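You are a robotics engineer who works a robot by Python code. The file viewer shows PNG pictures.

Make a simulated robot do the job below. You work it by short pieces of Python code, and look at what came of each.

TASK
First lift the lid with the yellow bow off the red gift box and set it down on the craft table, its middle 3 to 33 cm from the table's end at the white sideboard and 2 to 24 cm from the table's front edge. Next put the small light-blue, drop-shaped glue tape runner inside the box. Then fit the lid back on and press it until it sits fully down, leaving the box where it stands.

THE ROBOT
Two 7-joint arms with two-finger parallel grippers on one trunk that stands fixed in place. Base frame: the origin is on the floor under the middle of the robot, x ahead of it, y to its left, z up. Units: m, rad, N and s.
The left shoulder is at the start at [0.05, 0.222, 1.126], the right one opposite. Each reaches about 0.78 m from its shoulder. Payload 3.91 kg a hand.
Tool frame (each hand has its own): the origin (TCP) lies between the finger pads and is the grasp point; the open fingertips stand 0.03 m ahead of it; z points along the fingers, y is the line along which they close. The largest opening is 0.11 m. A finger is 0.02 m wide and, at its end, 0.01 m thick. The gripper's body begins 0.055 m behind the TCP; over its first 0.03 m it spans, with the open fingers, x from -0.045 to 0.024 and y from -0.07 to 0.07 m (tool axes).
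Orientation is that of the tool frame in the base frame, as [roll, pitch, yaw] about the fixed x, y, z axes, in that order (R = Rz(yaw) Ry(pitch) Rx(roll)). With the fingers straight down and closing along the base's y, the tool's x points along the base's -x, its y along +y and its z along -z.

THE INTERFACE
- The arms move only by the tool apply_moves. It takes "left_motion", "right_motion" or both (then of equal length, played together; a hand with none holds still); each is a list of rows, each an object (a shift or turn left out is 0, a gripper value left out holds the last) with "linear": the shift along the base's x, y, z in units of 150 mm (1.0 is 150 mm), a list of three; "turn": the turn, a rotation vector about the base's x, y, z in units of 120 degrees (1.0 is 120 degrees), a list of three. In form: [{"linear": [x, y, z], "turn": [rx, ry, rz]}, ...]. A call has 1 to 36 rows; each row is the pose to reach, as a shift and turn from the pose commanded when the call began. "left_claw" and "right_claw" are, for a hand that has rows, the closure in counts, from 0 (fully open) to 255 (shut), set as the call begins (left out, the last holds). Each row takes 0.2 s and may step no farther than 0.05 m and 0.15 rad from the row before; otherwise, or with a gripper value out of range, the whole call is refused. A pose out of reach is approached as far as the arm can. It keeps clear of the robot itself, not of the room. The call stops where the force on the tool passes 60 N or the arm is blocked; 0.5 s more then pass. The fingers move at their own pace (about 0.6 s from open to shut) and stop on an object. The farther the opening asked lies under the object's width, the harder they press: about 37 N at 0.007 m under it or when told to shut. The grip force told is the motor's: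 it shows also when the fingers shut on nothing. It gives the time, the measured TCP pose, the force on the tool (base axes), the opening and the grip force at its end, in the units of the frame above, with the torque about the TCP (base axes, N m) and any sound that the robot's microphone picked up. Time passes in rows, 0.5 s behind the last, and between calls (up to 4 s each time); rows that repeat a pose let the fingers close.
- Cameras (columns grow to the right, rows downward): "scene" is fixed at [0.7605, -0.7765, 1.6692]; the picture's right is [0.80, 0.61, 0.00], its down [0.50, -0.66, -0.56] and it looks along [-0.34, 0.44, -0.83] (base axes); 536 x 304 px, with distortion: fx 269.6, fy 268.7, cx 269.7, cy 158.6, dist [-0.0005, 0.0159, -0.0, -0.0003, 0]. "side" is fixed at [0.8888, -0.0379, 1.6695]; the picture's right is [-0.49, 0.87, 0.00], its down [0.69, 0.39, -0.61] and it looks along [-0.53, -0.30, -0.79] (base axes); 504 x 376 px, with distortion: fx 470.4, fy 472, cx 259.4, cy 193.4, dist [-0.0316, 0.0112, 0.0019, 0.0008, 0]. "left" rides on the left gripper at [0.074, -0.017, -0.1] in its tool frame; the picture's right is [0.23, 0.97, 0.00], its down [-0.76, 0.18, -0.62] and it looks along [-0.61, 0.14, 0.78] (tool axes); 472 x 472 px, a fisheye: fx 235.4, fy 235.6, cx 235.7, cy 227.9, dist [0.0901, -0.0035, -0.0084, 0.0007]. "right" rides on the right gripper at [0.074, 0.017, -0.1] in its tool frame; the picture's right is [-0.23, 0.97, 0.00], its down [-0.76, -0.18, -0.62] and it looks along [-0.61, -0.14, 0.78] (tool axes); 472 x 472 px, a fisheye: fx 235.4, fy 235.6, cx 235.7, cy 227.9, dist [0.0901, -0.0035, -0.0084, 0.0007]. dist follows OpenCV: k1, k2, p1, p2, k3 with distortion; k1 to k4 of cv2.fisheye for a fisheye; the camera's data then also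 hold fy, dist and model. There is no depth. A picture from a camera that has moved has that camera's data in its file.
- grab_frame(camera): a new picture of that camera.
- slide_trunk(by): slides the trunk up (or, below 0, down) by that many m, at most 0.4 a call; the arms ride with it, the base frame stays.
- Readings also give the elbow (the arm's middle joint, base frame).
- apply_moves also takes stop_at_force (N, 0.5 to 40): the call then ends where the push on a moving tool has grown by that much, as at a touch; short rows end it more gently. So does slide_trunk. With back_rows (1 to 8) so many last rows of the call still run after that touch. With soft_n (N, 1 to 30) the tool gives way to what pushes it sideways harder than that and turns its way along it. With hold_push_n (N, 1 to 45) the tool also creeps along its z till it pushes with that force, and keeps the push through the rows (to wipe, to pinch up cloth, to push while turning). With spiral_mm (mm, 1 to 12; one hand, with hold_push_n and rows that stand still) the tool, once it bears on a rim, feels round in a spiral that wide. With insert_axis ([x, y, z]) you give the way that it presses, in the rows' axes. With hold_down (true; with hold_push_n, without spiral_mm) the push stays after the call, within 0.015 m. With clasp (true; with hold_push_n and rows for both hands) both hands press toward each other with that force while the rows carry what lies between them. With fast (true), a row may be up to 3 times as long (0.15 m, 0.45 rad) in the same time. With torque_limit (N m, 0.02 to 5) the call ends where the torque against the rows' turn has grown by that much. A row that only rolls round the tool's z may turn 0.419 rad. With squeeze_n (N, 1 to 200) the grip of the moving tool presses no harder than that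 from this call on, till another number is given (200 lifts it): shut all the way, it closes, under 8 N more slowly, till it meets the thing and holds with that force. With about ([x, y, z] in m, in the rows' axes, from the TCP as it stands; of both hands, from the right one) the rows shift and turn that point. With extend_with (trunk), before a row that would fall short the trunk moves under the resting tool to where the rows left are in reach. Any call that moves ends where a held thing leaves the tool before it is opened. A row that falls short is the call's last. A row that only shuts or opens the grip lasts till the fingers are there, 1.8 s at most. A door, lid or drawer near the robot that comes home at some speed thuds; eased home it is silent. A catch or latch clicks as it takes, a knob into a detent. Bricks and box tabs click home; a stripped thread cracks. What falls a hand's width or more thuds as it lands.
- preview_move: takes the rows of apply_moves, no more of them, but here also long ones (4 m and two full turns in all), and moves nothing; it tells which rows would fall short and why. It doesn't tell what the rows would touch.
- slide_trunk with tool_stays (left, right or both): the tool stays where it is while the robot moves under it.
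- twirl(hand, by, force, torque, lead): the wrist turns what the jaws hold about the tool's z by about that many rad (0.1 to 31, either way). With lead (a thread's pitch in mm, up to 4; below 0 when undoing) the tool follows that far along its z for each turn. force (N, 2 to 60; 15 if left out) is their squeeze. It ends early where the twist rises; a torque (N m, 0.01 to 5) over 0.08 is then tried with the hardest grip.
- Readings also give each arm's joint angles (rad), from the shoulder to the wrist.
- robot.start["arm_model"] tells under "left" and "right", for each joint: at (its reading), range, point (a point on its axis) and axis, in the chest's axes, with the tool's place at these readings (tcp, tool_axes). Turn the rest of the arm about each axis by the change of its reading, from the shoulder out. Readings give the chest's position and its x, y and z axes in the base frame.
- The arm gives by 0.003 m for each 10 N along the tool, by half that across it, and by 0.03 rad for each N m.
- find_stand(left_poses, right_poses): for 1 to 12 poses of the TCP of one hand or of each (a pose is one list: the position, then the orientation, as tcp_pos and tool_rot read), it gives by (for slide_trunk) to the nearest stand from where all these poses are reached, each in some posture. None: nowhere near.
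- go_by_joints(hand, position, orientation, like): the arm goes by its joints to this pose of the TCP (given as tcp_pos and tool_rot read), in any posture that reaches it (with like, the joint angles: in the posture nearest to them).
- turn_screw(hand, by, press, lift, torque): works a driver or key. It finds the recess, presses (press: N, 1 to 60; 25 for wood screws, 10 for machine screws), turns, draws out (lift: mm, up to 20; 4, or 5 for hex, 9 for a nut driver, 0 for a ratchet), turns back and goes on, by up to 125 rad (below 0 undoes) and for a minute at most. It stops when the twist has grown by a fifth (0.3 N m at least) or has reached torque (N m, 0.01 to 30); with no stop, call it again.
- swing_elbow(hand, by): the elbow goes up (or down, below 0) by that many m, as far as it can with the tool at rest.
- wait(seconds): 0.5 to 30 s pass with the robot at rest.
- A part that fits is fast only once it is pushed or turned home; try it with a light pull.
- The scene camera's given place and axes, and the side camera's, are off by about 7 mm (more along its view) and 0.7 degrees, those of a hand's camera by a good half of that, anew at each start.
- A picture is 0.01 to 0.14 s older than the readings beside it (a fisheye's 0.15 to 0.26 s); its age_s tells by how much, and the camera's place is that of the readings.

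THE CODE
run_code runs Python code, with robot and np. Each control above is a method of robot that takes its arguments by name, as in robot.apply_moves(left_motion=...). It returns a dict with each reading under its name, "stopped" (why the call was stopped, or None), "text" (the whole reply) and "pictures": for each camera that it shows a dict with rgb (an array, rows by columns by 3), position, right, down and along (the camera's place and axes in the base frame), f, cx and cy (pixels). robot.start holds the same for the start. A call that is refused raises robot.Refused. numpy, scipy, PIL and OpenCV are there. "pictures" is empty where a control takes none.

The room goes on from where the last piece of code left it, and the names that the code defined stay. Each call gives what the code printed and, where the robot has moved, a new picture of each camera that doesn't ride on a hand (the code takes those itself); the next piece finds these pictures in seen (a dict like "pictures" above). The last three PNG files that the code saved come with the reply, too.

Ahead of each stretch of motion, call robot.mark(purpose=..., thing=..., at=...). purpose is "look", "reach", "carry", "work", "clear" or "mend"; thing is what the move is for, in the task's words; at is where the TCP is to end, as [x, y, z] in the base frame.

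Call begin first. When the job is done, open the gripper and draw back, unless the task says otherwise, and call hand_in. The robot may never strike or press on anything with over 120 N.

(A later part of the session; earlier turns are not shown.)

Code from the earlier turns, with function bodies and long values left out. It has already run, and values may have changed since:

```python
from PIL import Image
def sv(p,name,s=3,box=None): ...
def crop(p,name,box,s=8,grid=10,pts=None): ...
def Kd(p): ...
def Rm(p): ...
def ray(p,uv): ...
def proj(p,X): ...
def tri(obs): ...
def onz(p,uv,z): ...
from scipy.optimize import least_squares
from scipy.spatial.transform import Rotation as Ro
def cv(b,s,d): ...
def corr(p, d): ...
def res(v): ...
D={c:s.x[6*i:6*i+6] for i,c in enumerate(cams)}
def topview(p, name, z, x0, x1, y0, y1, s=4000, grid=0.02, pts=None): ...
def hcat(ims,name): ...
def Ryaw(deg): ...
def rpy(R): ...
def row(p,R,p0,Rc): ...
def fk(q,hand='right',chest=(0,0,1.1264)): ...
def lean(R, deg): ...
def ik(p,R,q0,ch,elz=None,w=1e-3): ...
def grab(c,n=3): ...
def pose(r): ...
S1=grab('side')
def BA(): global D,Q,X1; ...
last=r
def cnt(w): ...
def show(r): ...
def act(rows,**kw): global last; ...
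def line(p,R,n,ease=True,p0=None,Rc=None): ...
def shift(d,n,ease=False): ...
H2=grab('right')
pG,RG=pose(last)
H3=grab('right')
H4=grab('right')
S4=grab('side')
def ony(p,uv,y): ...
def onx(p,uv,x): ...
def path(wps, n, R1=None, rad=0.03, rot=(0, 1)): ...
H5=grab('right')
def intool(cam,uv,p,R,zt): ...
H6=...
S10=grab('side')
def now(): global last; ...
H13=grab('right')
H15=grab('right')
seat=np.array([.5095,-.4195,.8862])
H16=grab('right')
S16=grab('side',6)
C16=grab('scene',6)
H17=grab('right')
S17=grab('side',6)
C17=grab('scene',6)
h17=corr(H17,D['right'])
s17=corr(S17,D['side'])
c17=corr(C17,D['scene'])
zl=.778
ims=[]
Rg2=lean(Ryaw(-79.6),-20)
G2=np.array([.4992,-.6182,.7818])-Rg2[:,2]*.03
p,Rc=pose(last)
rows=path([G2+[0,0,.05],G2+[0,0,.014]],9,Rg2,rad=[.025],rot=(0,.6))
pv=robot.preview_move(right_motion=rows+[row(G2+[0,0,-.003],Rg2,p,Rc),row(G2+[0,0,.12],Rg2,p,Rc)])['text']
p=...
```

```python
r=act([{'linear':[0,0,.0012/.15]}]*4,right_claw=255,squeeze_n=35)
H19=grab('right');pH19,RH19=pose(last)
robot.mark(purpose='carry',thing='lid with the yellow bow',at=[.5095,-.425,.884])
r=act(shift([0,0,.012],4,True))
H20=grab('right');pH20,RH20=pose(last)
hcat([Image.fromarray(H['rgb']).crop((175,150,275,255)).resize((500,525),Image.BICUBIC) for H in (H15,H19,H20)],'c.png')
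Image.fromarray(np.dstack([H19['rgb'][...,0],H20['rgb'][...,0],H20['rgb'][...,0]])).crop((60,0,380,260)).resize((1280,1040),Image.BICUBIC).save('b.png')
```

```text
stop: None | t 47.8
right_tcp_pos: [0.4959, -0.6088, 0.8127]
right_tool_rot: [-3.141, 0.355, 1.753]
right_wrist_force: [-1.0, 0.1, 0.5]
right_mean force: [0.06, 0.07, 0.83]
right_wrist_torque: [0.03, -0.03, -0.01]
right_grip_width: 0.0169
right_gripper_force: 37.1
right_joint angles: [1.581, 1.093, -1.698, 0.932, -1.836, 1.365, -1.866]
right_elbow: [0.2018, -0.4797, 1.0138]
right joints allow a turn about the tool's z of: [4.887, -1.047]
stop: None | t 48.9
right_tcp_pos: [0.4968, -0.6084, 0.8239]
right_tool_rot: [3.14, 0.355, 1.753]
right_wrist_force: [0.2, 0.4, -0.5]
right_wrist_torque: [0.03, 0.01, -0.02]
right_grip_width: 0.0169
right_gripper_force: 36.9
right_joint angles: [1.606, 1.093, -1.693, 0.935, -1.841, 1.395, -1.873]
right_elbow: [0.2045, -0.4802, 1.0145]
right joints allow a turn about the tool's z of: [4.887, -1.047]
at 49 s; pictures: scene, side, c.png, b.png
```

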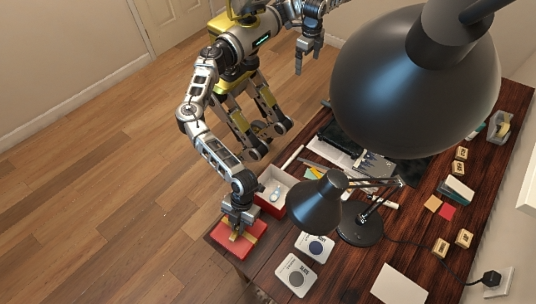

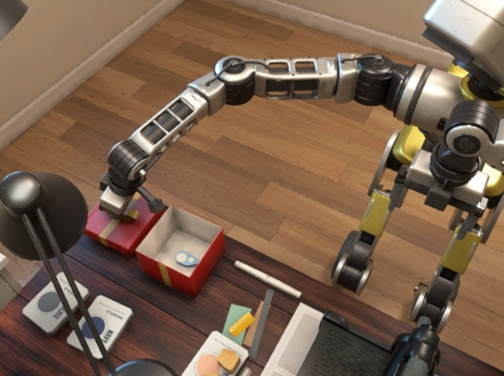

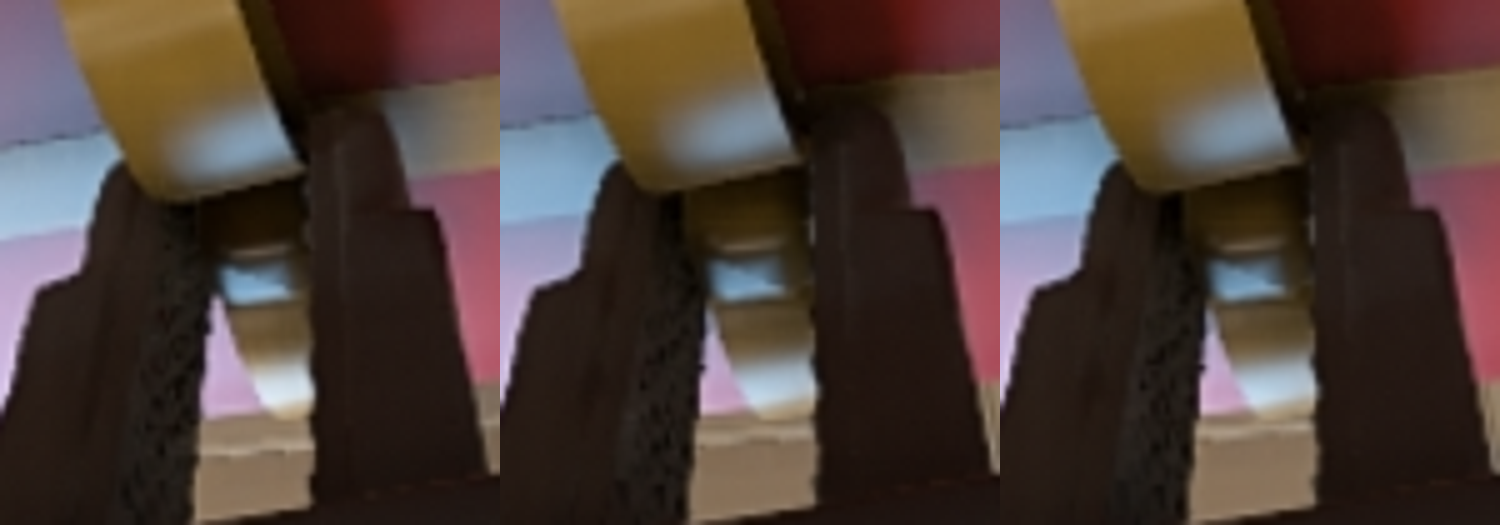

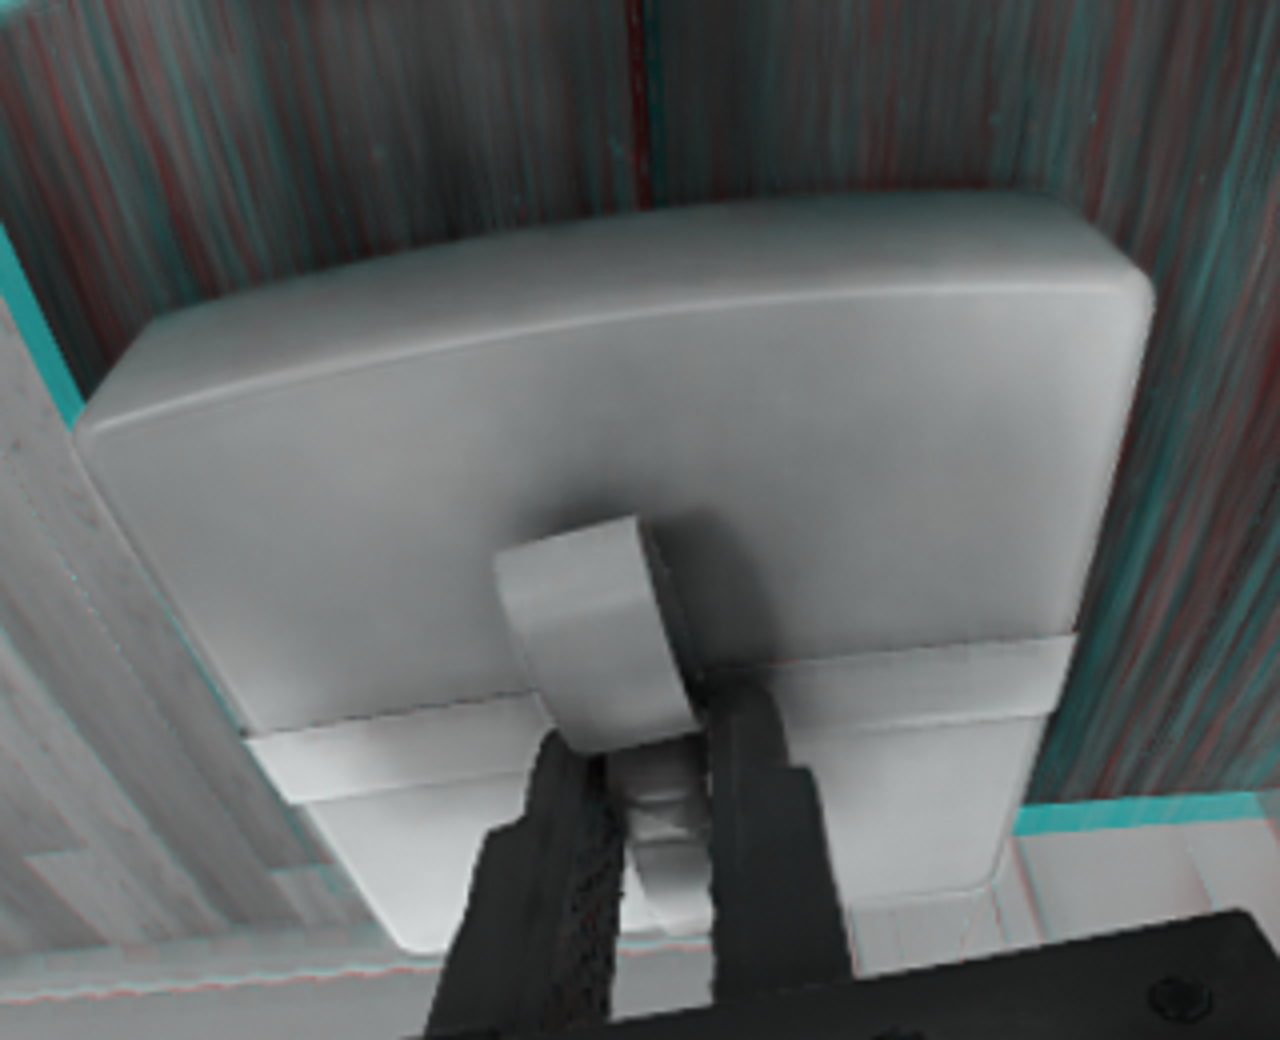

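```python
from scipy.ndimage import map_coordinates,gaussian_filter
def chan(p,k):
    a=p['rgb'].astype(float)
    if k=='red': return gaussian_filter(a[...,0]-1.3*a[...,1],.6)
    return gaussian_filter(a[...,1],.6)
hw=.0677
LE=[]  # (a,b,channel,kind)
for sy in (1,-1):
    LE+=[((-.064,sy*.009,0),(-.032,sy*.009,0),'g','e'),((.032,sy*.009,0),(.064,sy*.009,0),'g','e')]
    for sx in (1,-1): LE+=[((sx*hw,sy*.016,-.001),(sx*hw,sy*.058,-.001),'red','e')]
LE+=[((.042,-hw,-.001),(.06,-hw,-.001),'red','e'),((-.06,hw-.001,-.0007),(.06,hw-.001,-.0007),'g','r')]
def findedges(cam,E,t,R,w=4,n=14):
    out=[];ch={k:chan(cam,k) for k in ('red','g')}
    for a,b,k,kind in E:
        a,b=np.array(a),np.array(b)
        for s in np.linspace(0,1,n):
            X=a+(b-a)*s;uv=proj(cam,[R@X+t,R@(X+(b-a)*.01)+t]);d=uv[1]-uv[0];d/=np.linalg.norm(d);nn=np.array([-d[1],d[0]])
            ss=np.arange(-w,w+.01,.1)
            f=lambda o: map_coordinates(ch[k],[uv[0,1]+nn[1]*(ss+o),uv[0,0]+nn[0]*(ss+o)],order=3,prefilter=False,mode='nearest')
            g=np.abs(f(.7)-f(-.7)) if kind=='e' else 2*f(0)-f(1.5)-f(-1.5)
            i=g.argmax()
            if 0<i<len(ss)-1 and g[i]>2: out.append((X,uv[0]+nn*ss[i],nn))
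    return out
def fitpose(cam,E,t,R,ws=(6,3,2),pri=None):
    t0,R0_=np.array(t,float),R.copy();v=np.zeros(6);pri=np.array(pri if pri is not None else [.02]*3+[.1]*3)
    for w in ws:
        ed=findedges(cam,E,t,R,w);X=np.array([e[0] for e in ed]);U=np.array([e[1] for e in ed]);N=np.array([e[2] for e in ed])
        f=lambda v: np.r_[((proj(cam,X@(Ro.from_rotvec(v[3:]).as_matrix()@R0_).T+t0+v[:3])-U)*N).sum(1),v/pri]
        s=least_squares(f,v,loss='soft_l1',f_scale=.5,x_scale=.01);v=s.x
        t=t0+v[:3];R=Ro.from_rotvec(v[3:]).as_matrix()@R0_
    return t,R,np.sqrt(np.mean(s.fun[:-6]**2)),U
def Rz(d): return Ro.from_euler('z',d,degrees=True).as_matrix()
def toolpose(H):  # tool pose from a hand picture's camera data
    Rct=Rm(H19)@RH19;R=Rm(H).T@Rct;off=RH19.T@(H19['position']-pH19);return H['position']-R@off,R
FIT={}
for nm,H,t,y in [('H2',H2,(.5095,-.433,.85),0),('H3',H3,(.509,-.431,.85),1.7),('H4',H4,(.510,-.431,.865),1.7),('H5',H5,(.494,-.6028,.779),2.),('H6',H6,(.494,-.6028,.779),2.),('H15',H15,(.494,-.6028,.779),2.),('H19',H19,(.4955,-.616,.780),3.),('H20',H20,(.4965,-.616,.791),3.)]:
    cam=corr(H,D['right']);t,R,e,U=fitpose(cam,LE,t,Rz(y));pt,Rt=toolpose(H)
    FIT[nm]=(Rt.T@(t-pt),Rt.T@R,t,R)
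    print(nm,t,Ro.from_matrix(R).as_rotvec(degrees=True).round(2),round(e,2),len(U),'| in first grip pose:',pG+RG@FIT[nm][0],Ro.from_matrix(RG@FIT[nm][1]).as_rotvec(degrees=True).round(2))
crop(H20,'a.png',(60,0,380,260),4,20,pts=U)
```

```text
H2 [ 0.5091 -0.4317  0.8501] [ 0.29  0.29 -0.36] 0.52 125 | in first grip pose: [ 0.5095 -0.4304  0.849 ] [ 0.53  0.14 -0.41]
H3 [ 0.5089 -0.4302  0.8499] [0.14 0.   1.7 ] 0.48 140 | in first grip pose: [ 0.5101 -0.4307  0.8494] [0.24 0.19 1.69]
H4 [ 0.5102 -0.4319  0.8635] [ 0.2  -0.03  1.93] 0.49 140 | in first grip pose: [ 0.5102 -0.4307  0.8494] [0.28 0.06 1.91]
H5 [ 0.4936 -0.6004  0.7807] [0.04 0.2  2.11] 0.4 140 | in first grip pose: [ 0.5101 -0.4304  0.8497] [0.22 0.32 2.12]
H6 [ 0.4935 -0.6005  0.7806] [-0.11  0.38  2.02] 0.3 121 | in first grip pose: [ 0.5105 -0.4301  0.8497] [0.06 0.5  2.04]
H15 [ 0.4965 -0.6008  0.78  ] [0.02 0.4  2.21] 0.35 139 | in first grip pose: [ 0.5103 -0.4316  0.8481] [0.03 0.29 2.27]
H19 [ 0.4965 -0.6132  0.7802] [0.1  0.15 2.73] 0.43 140 | in first grip pose: [ 0.5095 -0.4256  0.8518] [0.58 0.09 0.49]
H20 [ 0.498  -0.6115  0.7925] [ 0.31 -0.29  3.09] 0.44 140 | in first grip pose: [ 0.5095 -0.4258  0.8515] [ 0.73 -0.27  0.84]
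at 49 s; pictures: a.png
```

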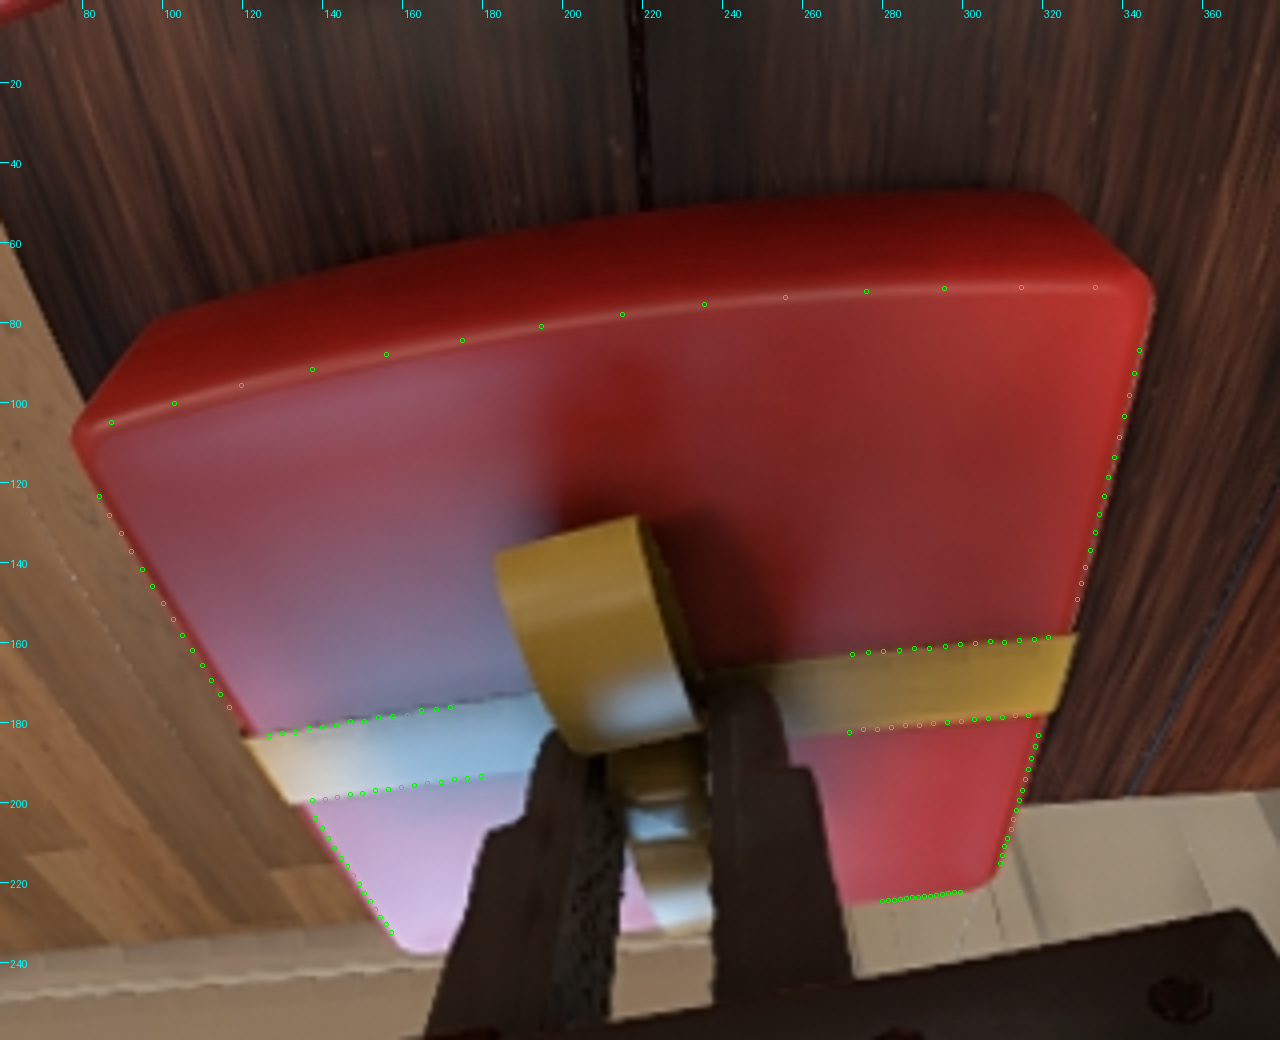

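```python
Rseat=Rz(-1.2)@RH19
rel=(FIT['H19'][0]+FIT['H20'][0])/2
seat=np.array([.5102,-.4306,.8505])-Rseat@rel;print(seat)
robot.mark(purpose='carry',thing='lid with the yellow bow',at=list(seat))
p,_=pose(last)
rows=path([[p[0],p[1],.938],[seat[0],seat[1],.938],[seat[0],seat[1],.919]],24,Rseat,rad=[.04,.018],rot=(.2,.8))
r=act(rows)
H21=grab('right');pH21,RH21=pose(last);crop(H21,'a.png',(60,0,380,260),4,20)
S21=grab('side',6);crop(S21,'b.png',(115,180,245,310),10,10)
C21=grab('scene',6);crop(C21,'c.png',(230,150,310,230),14,10)
L21=grab('left',4)
```

```text
[ 0.5097 -0.4261  0.8831]
stop: None | t 54.1
right_tcp_pos: [0.5079, -0.4257, 0.9186]
right_tool_rot: [-3.141, 0.351, 1.735]
right_wrist_force: [-0.1, 0.2, -0.3]
right_wrist_torque: [-0.02, -0.01, 0.02]
right_grip_width: 0.0169
right_gripper_force: 37.3
right_joint angles: [1.805, 0.974, -1.653, 1.381, -1.808, 1.782, -1.386]
right_elbow: [0.2298, -0.4604, 1.0571]
right joints allow a turn about the tool's z of: [4.363, -1.571]
at 54 s; pictures: scene, side, a.png, b.png, c.png
```

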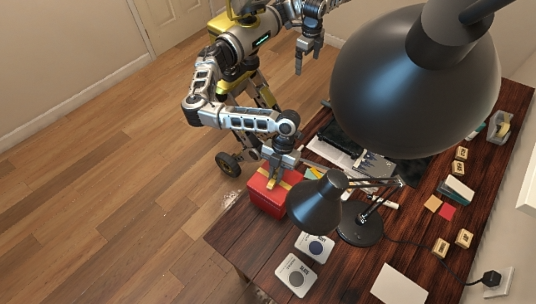

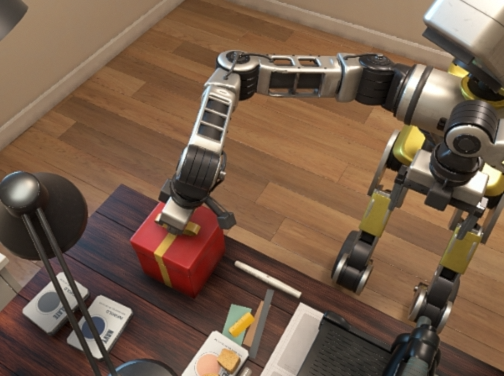

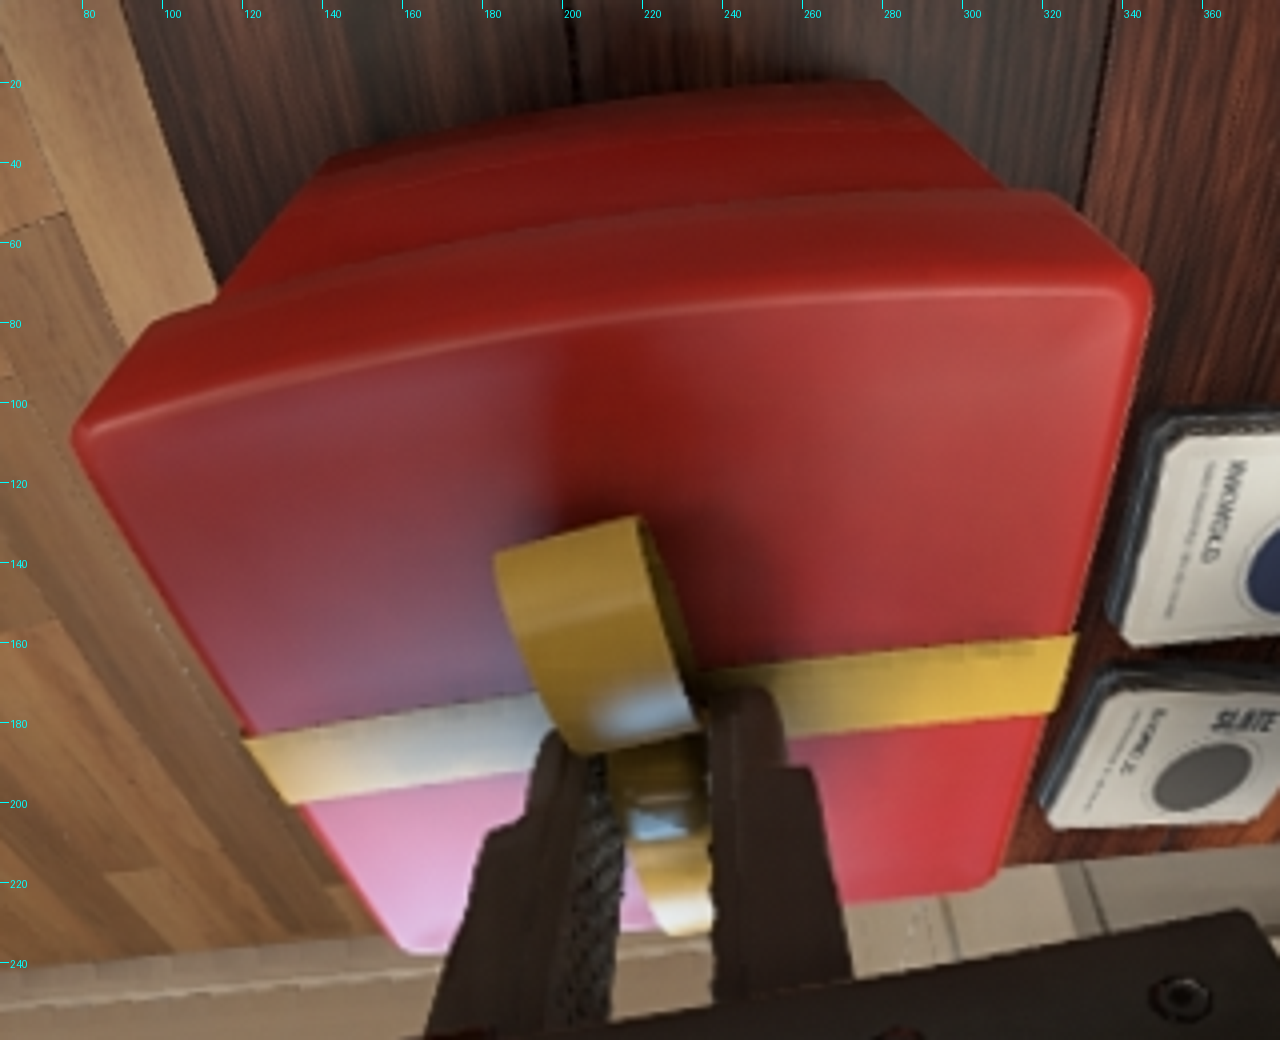

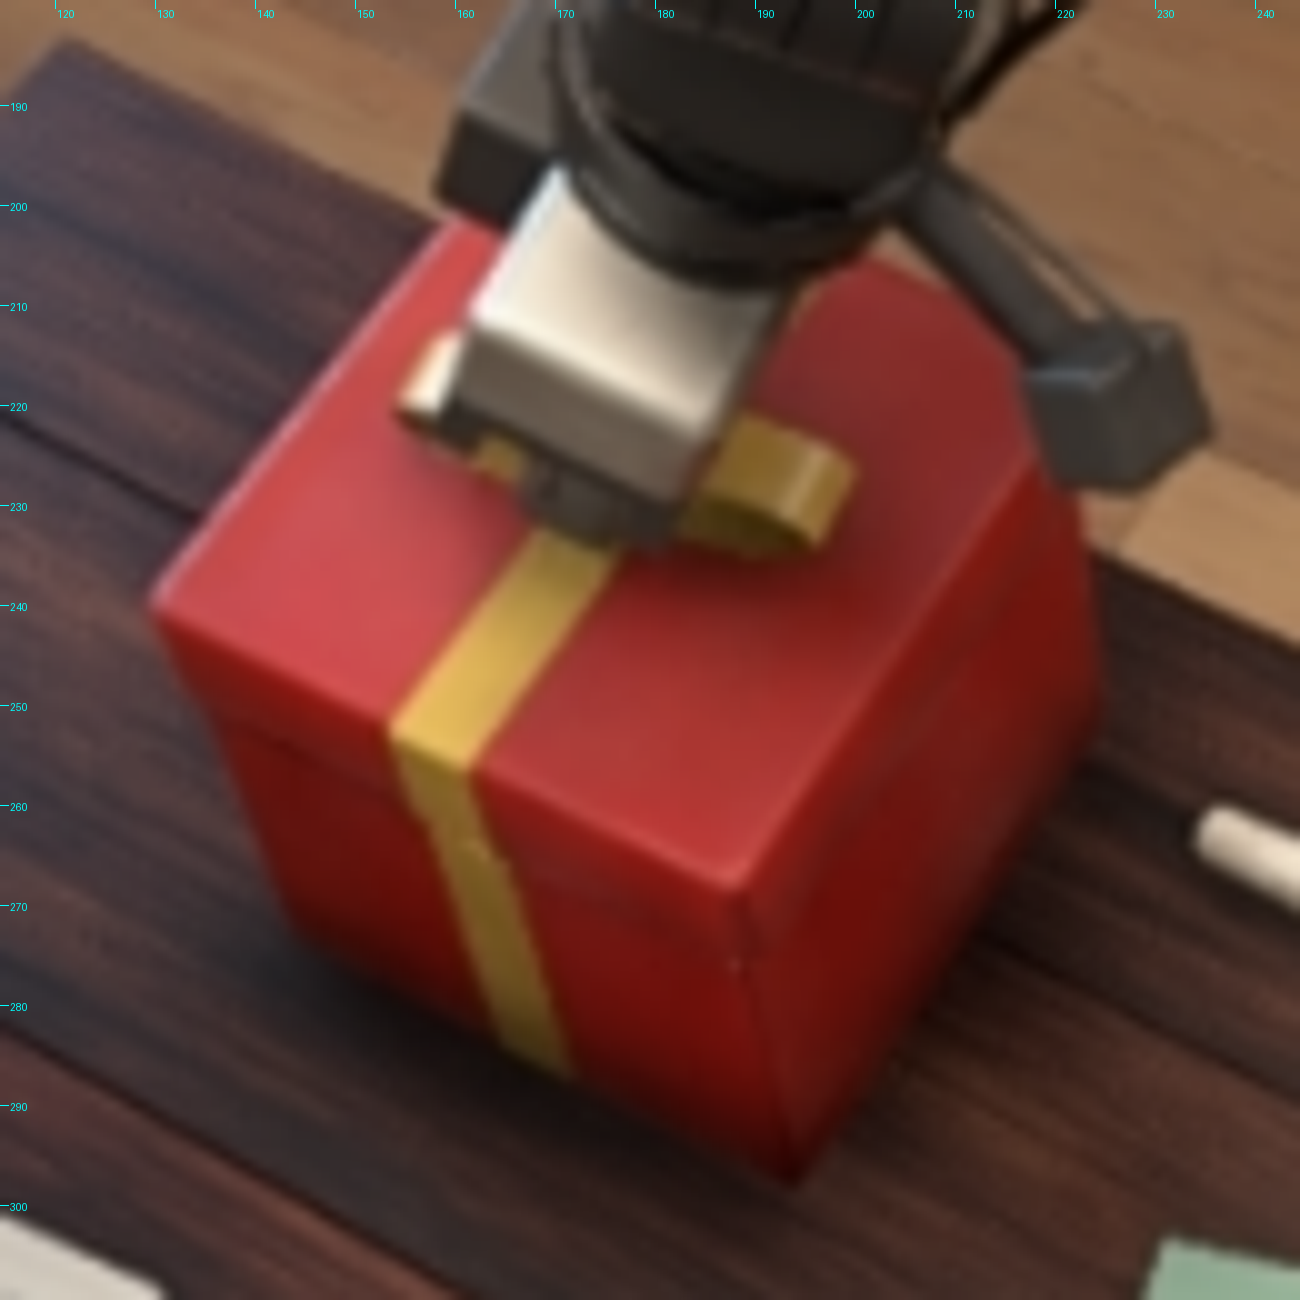

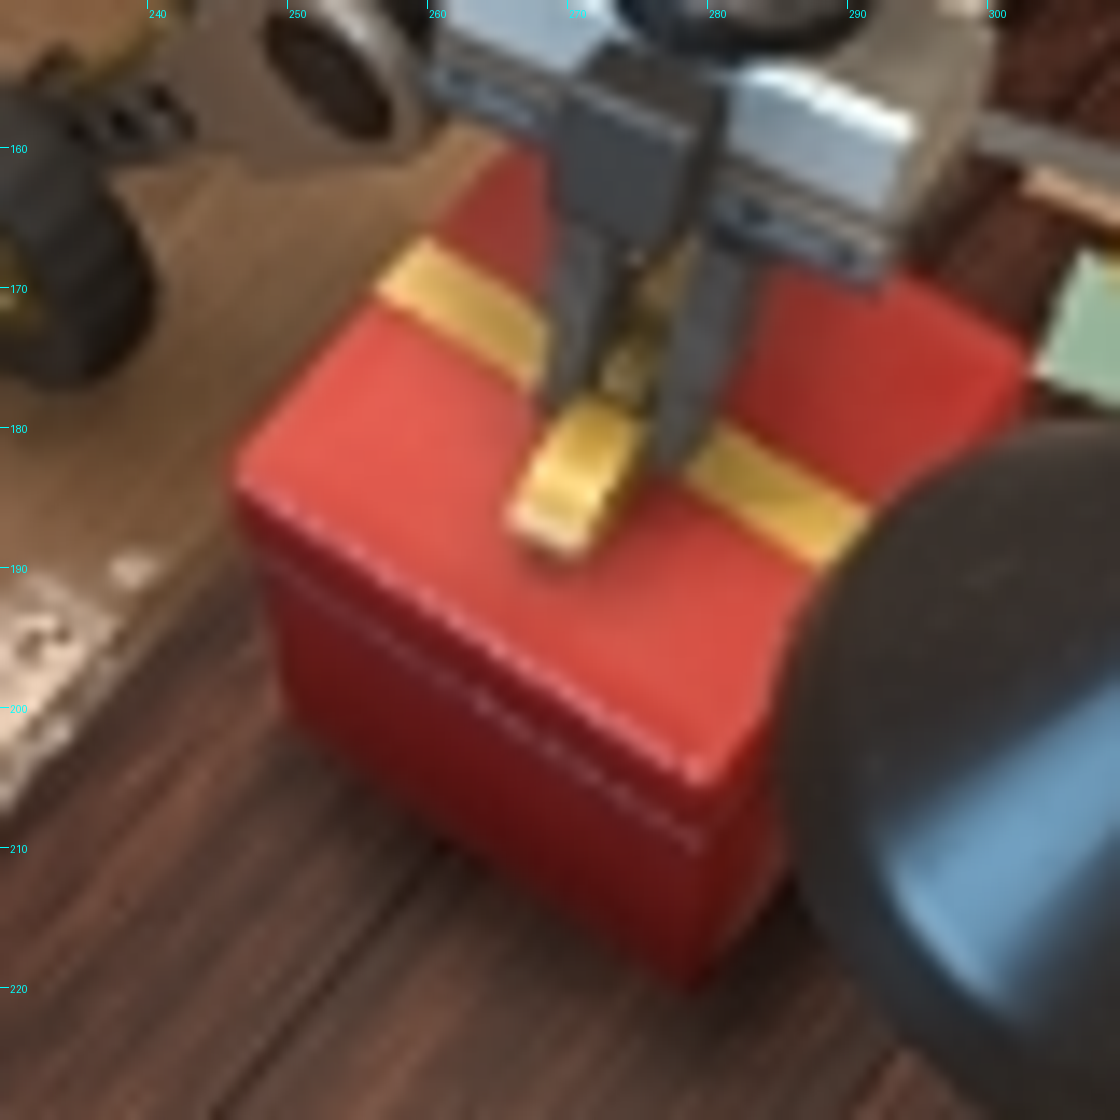

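```python
bw=.0645
BE=[((-.058,bw,0.0005),(.058,bw,0.0005),'red','e'),((-bw,bw-.001,.005),(-bw,bw-.001,.05),'red','e'),((bw,bw-.001,.005),(bw,bw-.001,.05),'red','e')]
def lidbox(H,t,y,by=1.5,nm=''):
    cam=corr(H,D['right']);tl,Rl,e,U=fitpose(cam,LE,t,Rz(y))
    tb,Rb_,e2,U2=fitpose(cam,BE,(.51,-.431,.7495),Rz(by),pri=[.02,.02,.002,1e-4,1e-4,.1])
    bot=tl+Rl@[0,0,-.03]
    print(nm,'lid',tl,Ro.from_matrix(Rl).as_rotvec(degrees=True).round(2),'box',tb,Ro.from_matrix(Rb_).as_rotvec(degrees=True)[2].round(2),round(e2,2),'lid-box',(tl-tb))
    return tl,tb
lidbox(H2,(.5095,-.433,.85),0,0,'H2');lidbox(H3,(.509,-.431,.85),1.7,1,'H3');lidbox(H4,(.51,-.431,.864),1.7,1.5,'H4');lidbox(H21,(.5085,-.431,.886),1.7,1.5,'H21')
# fixed cameras: lid top edges with known height
SE=[((.03,sy*.009,0),(.062,sy*.009,0),'g','e') for sy in(1,-1)]+[((-.02,-hw,-.001),(.06,-hw,-.001),'red','e')]+[((hw,sy*.016,-.001),(hw,sy*.06,-.001),'g','e') for sy in (1,-1)]
for nm,S,z,y in [('S1',S1,.850,0),('S4',S4,.8654,1.7),('S21',S21,.8862,1.7)]:
    t,R,e,U=fitpose(corr(S,D['side']),SE,(.51,-.431,z),Rz(y),ws=(2.5,2),pri=[.02,.02,1e-4,1e-4,1e-4,.1]);print(nm,t,Ro.from_matrix(R).as_rotvec(degrees=True)[2].round(2),e)
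RE=[((sx*bw,-.055,0),(sx*bw,.055,0),'g','e') for sx in (1,-1)]+[((-.055,sx*bw,0),(.055,sx*bw,0),'g','e') for sx in (1,-1)]
t,R,e,U=fitpose(s17,RE,(.511,-.431,.847),Rz(1.6),ws=(2,1.5),pri=[.02,.02,1e-4,1e-4,1e-4,.1]);print('rim side',t,Ro.from_matrix(R).as_rotvec(degrees=True)[2].round(2),e)
sq=lambda c,h,y: [np.array(c)+(Rz(y)@[a*h,b*h,0])[:2] for a,b in [(1,1),(1,-1),(-1,-1),(-1,1)]]
hcat([topview(c,None,z,.42,.60,-.52,-.34,3000,pts=[sq((.5105,-.4305),h_,1.7)]) for c,z,h_ in ((s17,.848,.065),(corr(S21,D['side']),.886,.068),(corr(S4,D['side']),.8654,.068))],'a.png')
hcat([topview(c,None,z,.42,.60,-.52,-.34,3000,pts=[sq((.5105,-.4305),h_,1.7)]) for c,z,h_ in ((c17,.848,.065),(corr(C21,D['scene']),.886,.068),(corr(H13,D['right']),.847,.065))],'b.png')
```

```text
H2 lid [ 0.5091 -0.4317  0.8501] [ 0.29  0.29 -0.36] box [ 0.5089 -0.4312  0.7519] -0.27 0.15 lid-box [ 0.0002 -0.0005  0.0982]
H3 lid [ 0.5089 -0.4302  0.8499] [0.14 0.   1.7 ] box [ 0.5088 -0.4298  0.7519] 0.67 0.2 lid-box [ 0.0001 -0.0004  0.098 ]
H4 lid [ 0.5102 -0.4319  0.8635] [ 0.2  -0.03  1.93] box [ 0.5096 -0.4319  0.7538] 1.35 0.13 lid-box [ 0.0006 -0.      0.1097]
H21 lid [ 0.5079 -0.4308  0.8878] [0.46 0.09 1.74] box [ 0.5087 -0.4314  0.752 ] 1.81 0.21 lid-box [-0.0008  0.0007  0.1358]
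S1 [ 0.5105 -0.4308  0.85  ] -0.76 0.2083753170463302
S4 [ 0.5127 -0.43    0.8654] 1.41 0.21113660946412918
S21 [ 0.5098 -0.43    0.8862] 1.25 0.19245094974735377
rim side [ 0.511  -0.4312  0.847 ] 1.76 0.32260024564011064
at 54 s; pictures: a.png, b.png
```

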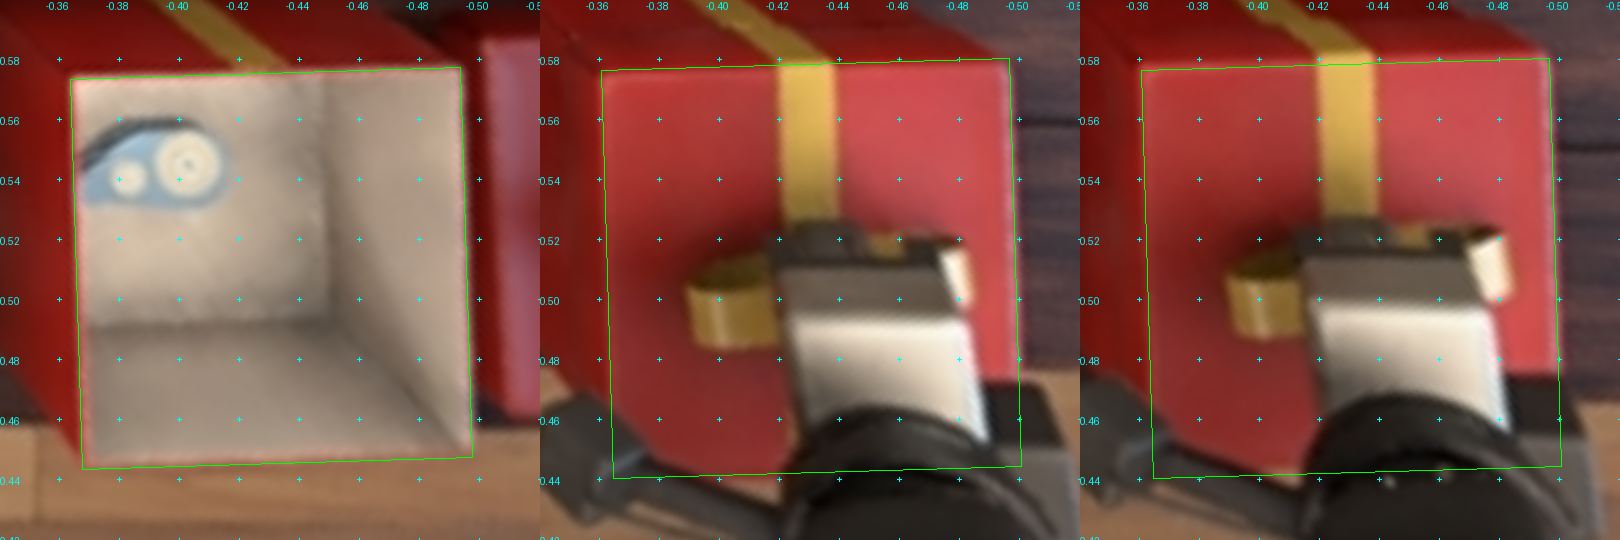

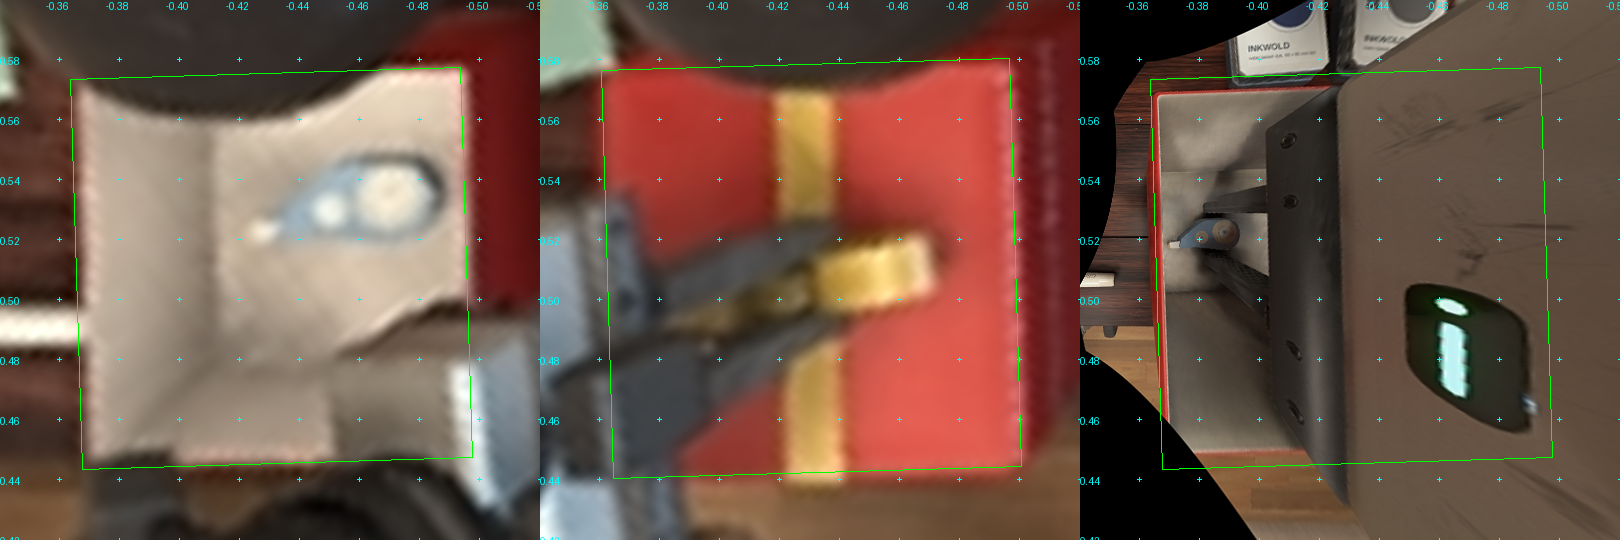

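```python
robot.mark(purpose='work',thing='lid with the yellow bow',at=[.5091,-.4269,.883])
zs=[-.001,-.003,-.005,-.007,-.009,-.011,-.014,-.018,-.022,-.026,-.029,-.032,-.034]
rows=[{'linear':list(np.array([.0012*min(1,(i+1)/2),-.0012*min(1,(i+1)/2),z])/.15)} for i,z in enumerate(zs)]
r=act(rows,stop_at_force=4)
H22=grab('right');pH22,RH22=pose(last);crop(H22,'a.png',(60,0,380,260),4,20)
S22=grab('side',6);crop(S22,'b.png',(115,180,245,310),10,10)
lidbox(H22,(.509,-.432,.8878+pH22[2]-pH21[2]),1.7,1.7,'H22')
```

```text
stop: None | t 57.1
right_tcp_pos: [0.5106, -0.4277, 0.885]
right_tool_rot: [-3.141, 0.351, 1.737]
right_wrist_force: [-0.2, -0.3, -0.2]
right_wrist_torque: [-0.01, 0.01, -0.02]
right_grip_width: 0.0169
right_gripper_force: 36.3
right_joint angles: [1.742, 0.981, -1.667, 1.393, -1.827, 1.714, -1.361]
right_elbow: [0.2276, -0.4603, 1.0458]
right joints allow a turn about the tool's z of: [4.363, -1.571]
H22 lid [ 0.5113 -0.4308  0.8549] [0.41 0.17 1.78] box [ 0.51   -0.4303  0.7522] 1.84 0.14 lid-box [ 0.0013 -0.0005  0.1028]
at 57 s; pictures: scene, side, a.png, b.png
```

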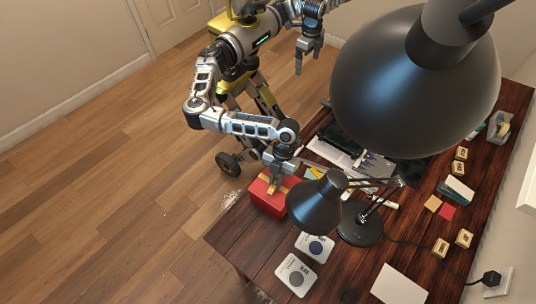

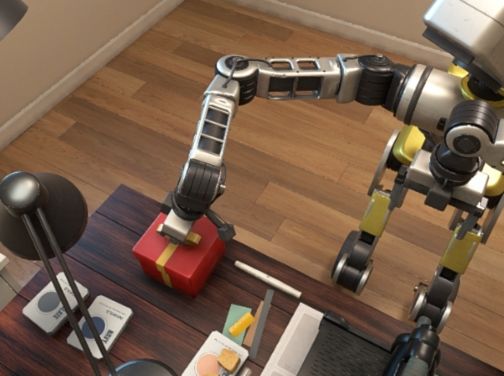

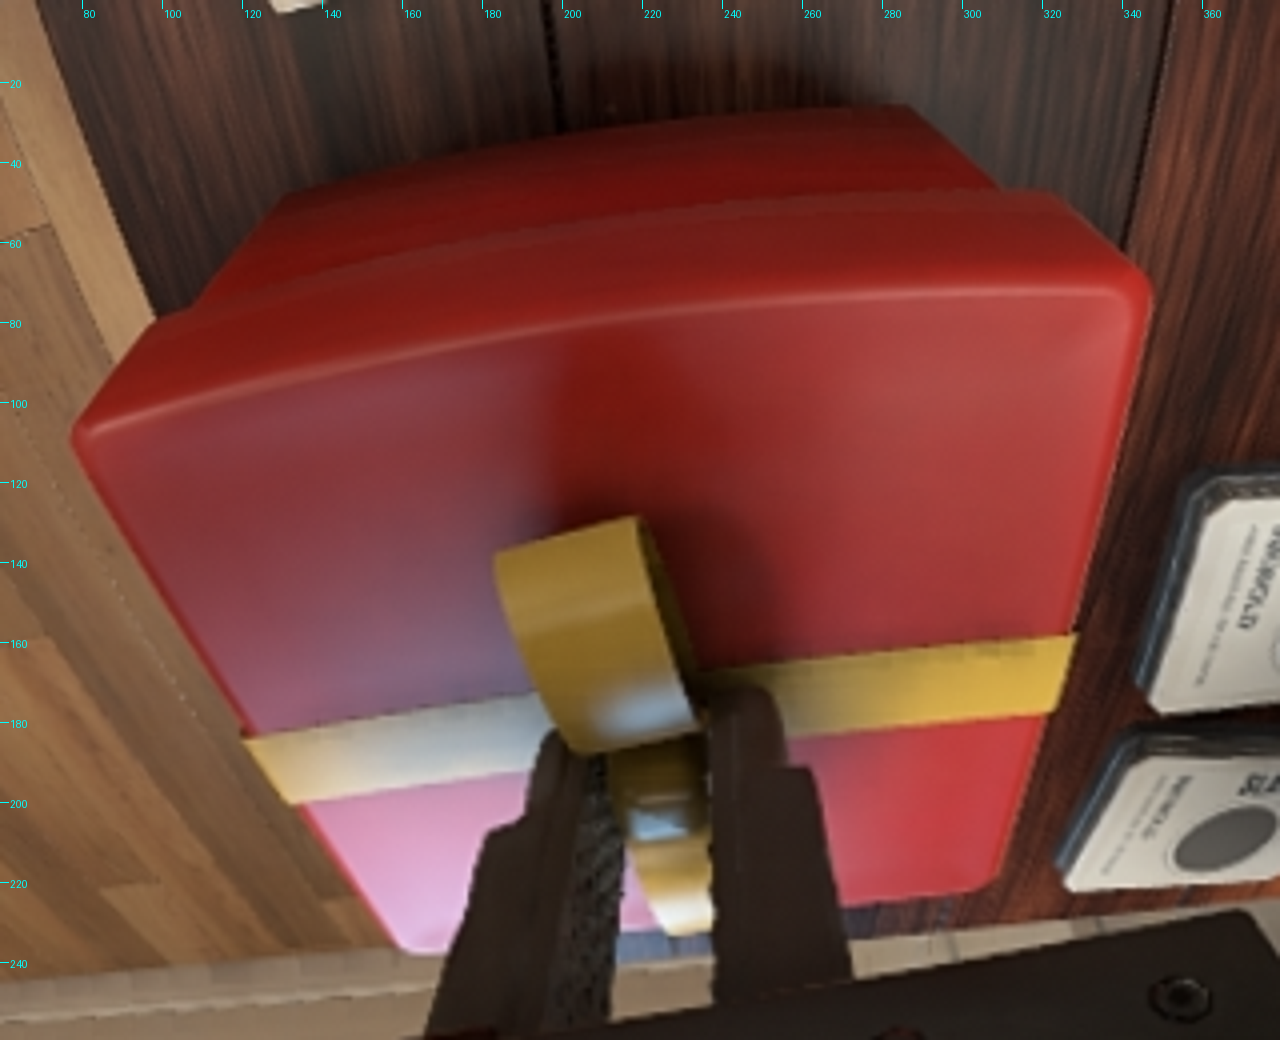

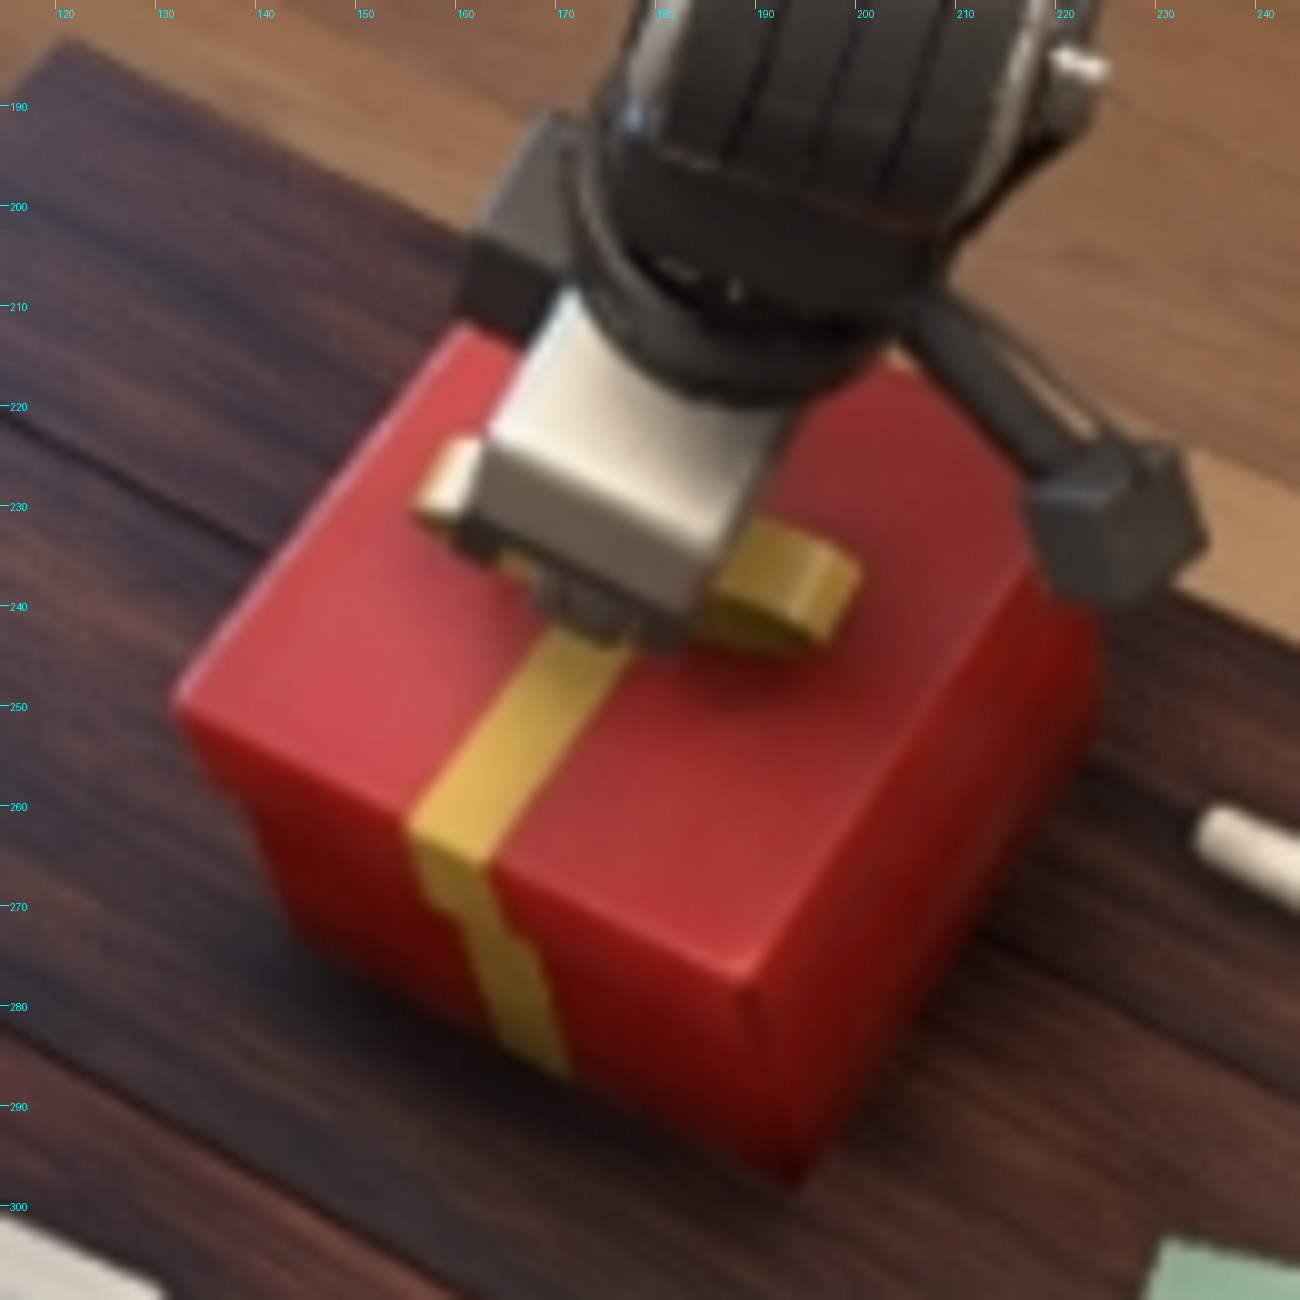

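```python
robot.mark(purpose='work',thing='lid with the yellow bow',at=[.5101,-.4277,.882])
rows=[{'linear':list(np.array([-.0005*min(1,i/2),0,-.001*i])/.15)} for i in range(1,10)]
r=act(rows,stop_at_force=12)
H23=grab('right');pH23,RH23=pose(last);crop(H23,'a.png',(60,0,380,260),4,20)
lidbox(H23,(.5105,-.431,.8549+pH23[2]-pH22[2]),1.7,1.7,'H23')
```

```text
stop: stopped in row 9 (right hand): the force on the tool changed by as much as was asked; the commanded pose now lies on the row's line, as far along as the tool got | t 59.4
right_tcp_pos: [0.5107, -0.4271, 0.8809]
right_tool_rot: [3.14, 0.354, 1.734]
right_wrist_force: [-0.9, 0.4, 2.5]
right_wrist_torque: [-0.14, -0.03, -0.02]
right_grip_width: 0.0168
right_gripper_force: 37.2
right_joint angles: [1.733, 0.983, -1.669, 1.398, -1.834, 1.707, -1.356]
right_elbow: [0.2296, -0.4575, 1.0421]
right joints allow a turn about the tool's z of: [4.363, -1.571]
stopped in row 9 (right hand): the force on the tool changed by as much as was asked; the commanded pose now lies on the row's line, as far along as the tool got
H23 lid [ 0.511  -0.4311  0.8491] [ 0.25 -0.02  1.89] box [ 0.5099 -0.4304  0.7516] 1.86 0.16 lid-box [ 0.0011 -0.0007  0.0975]
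at 59 s; pictures: scene, side, a.png
```

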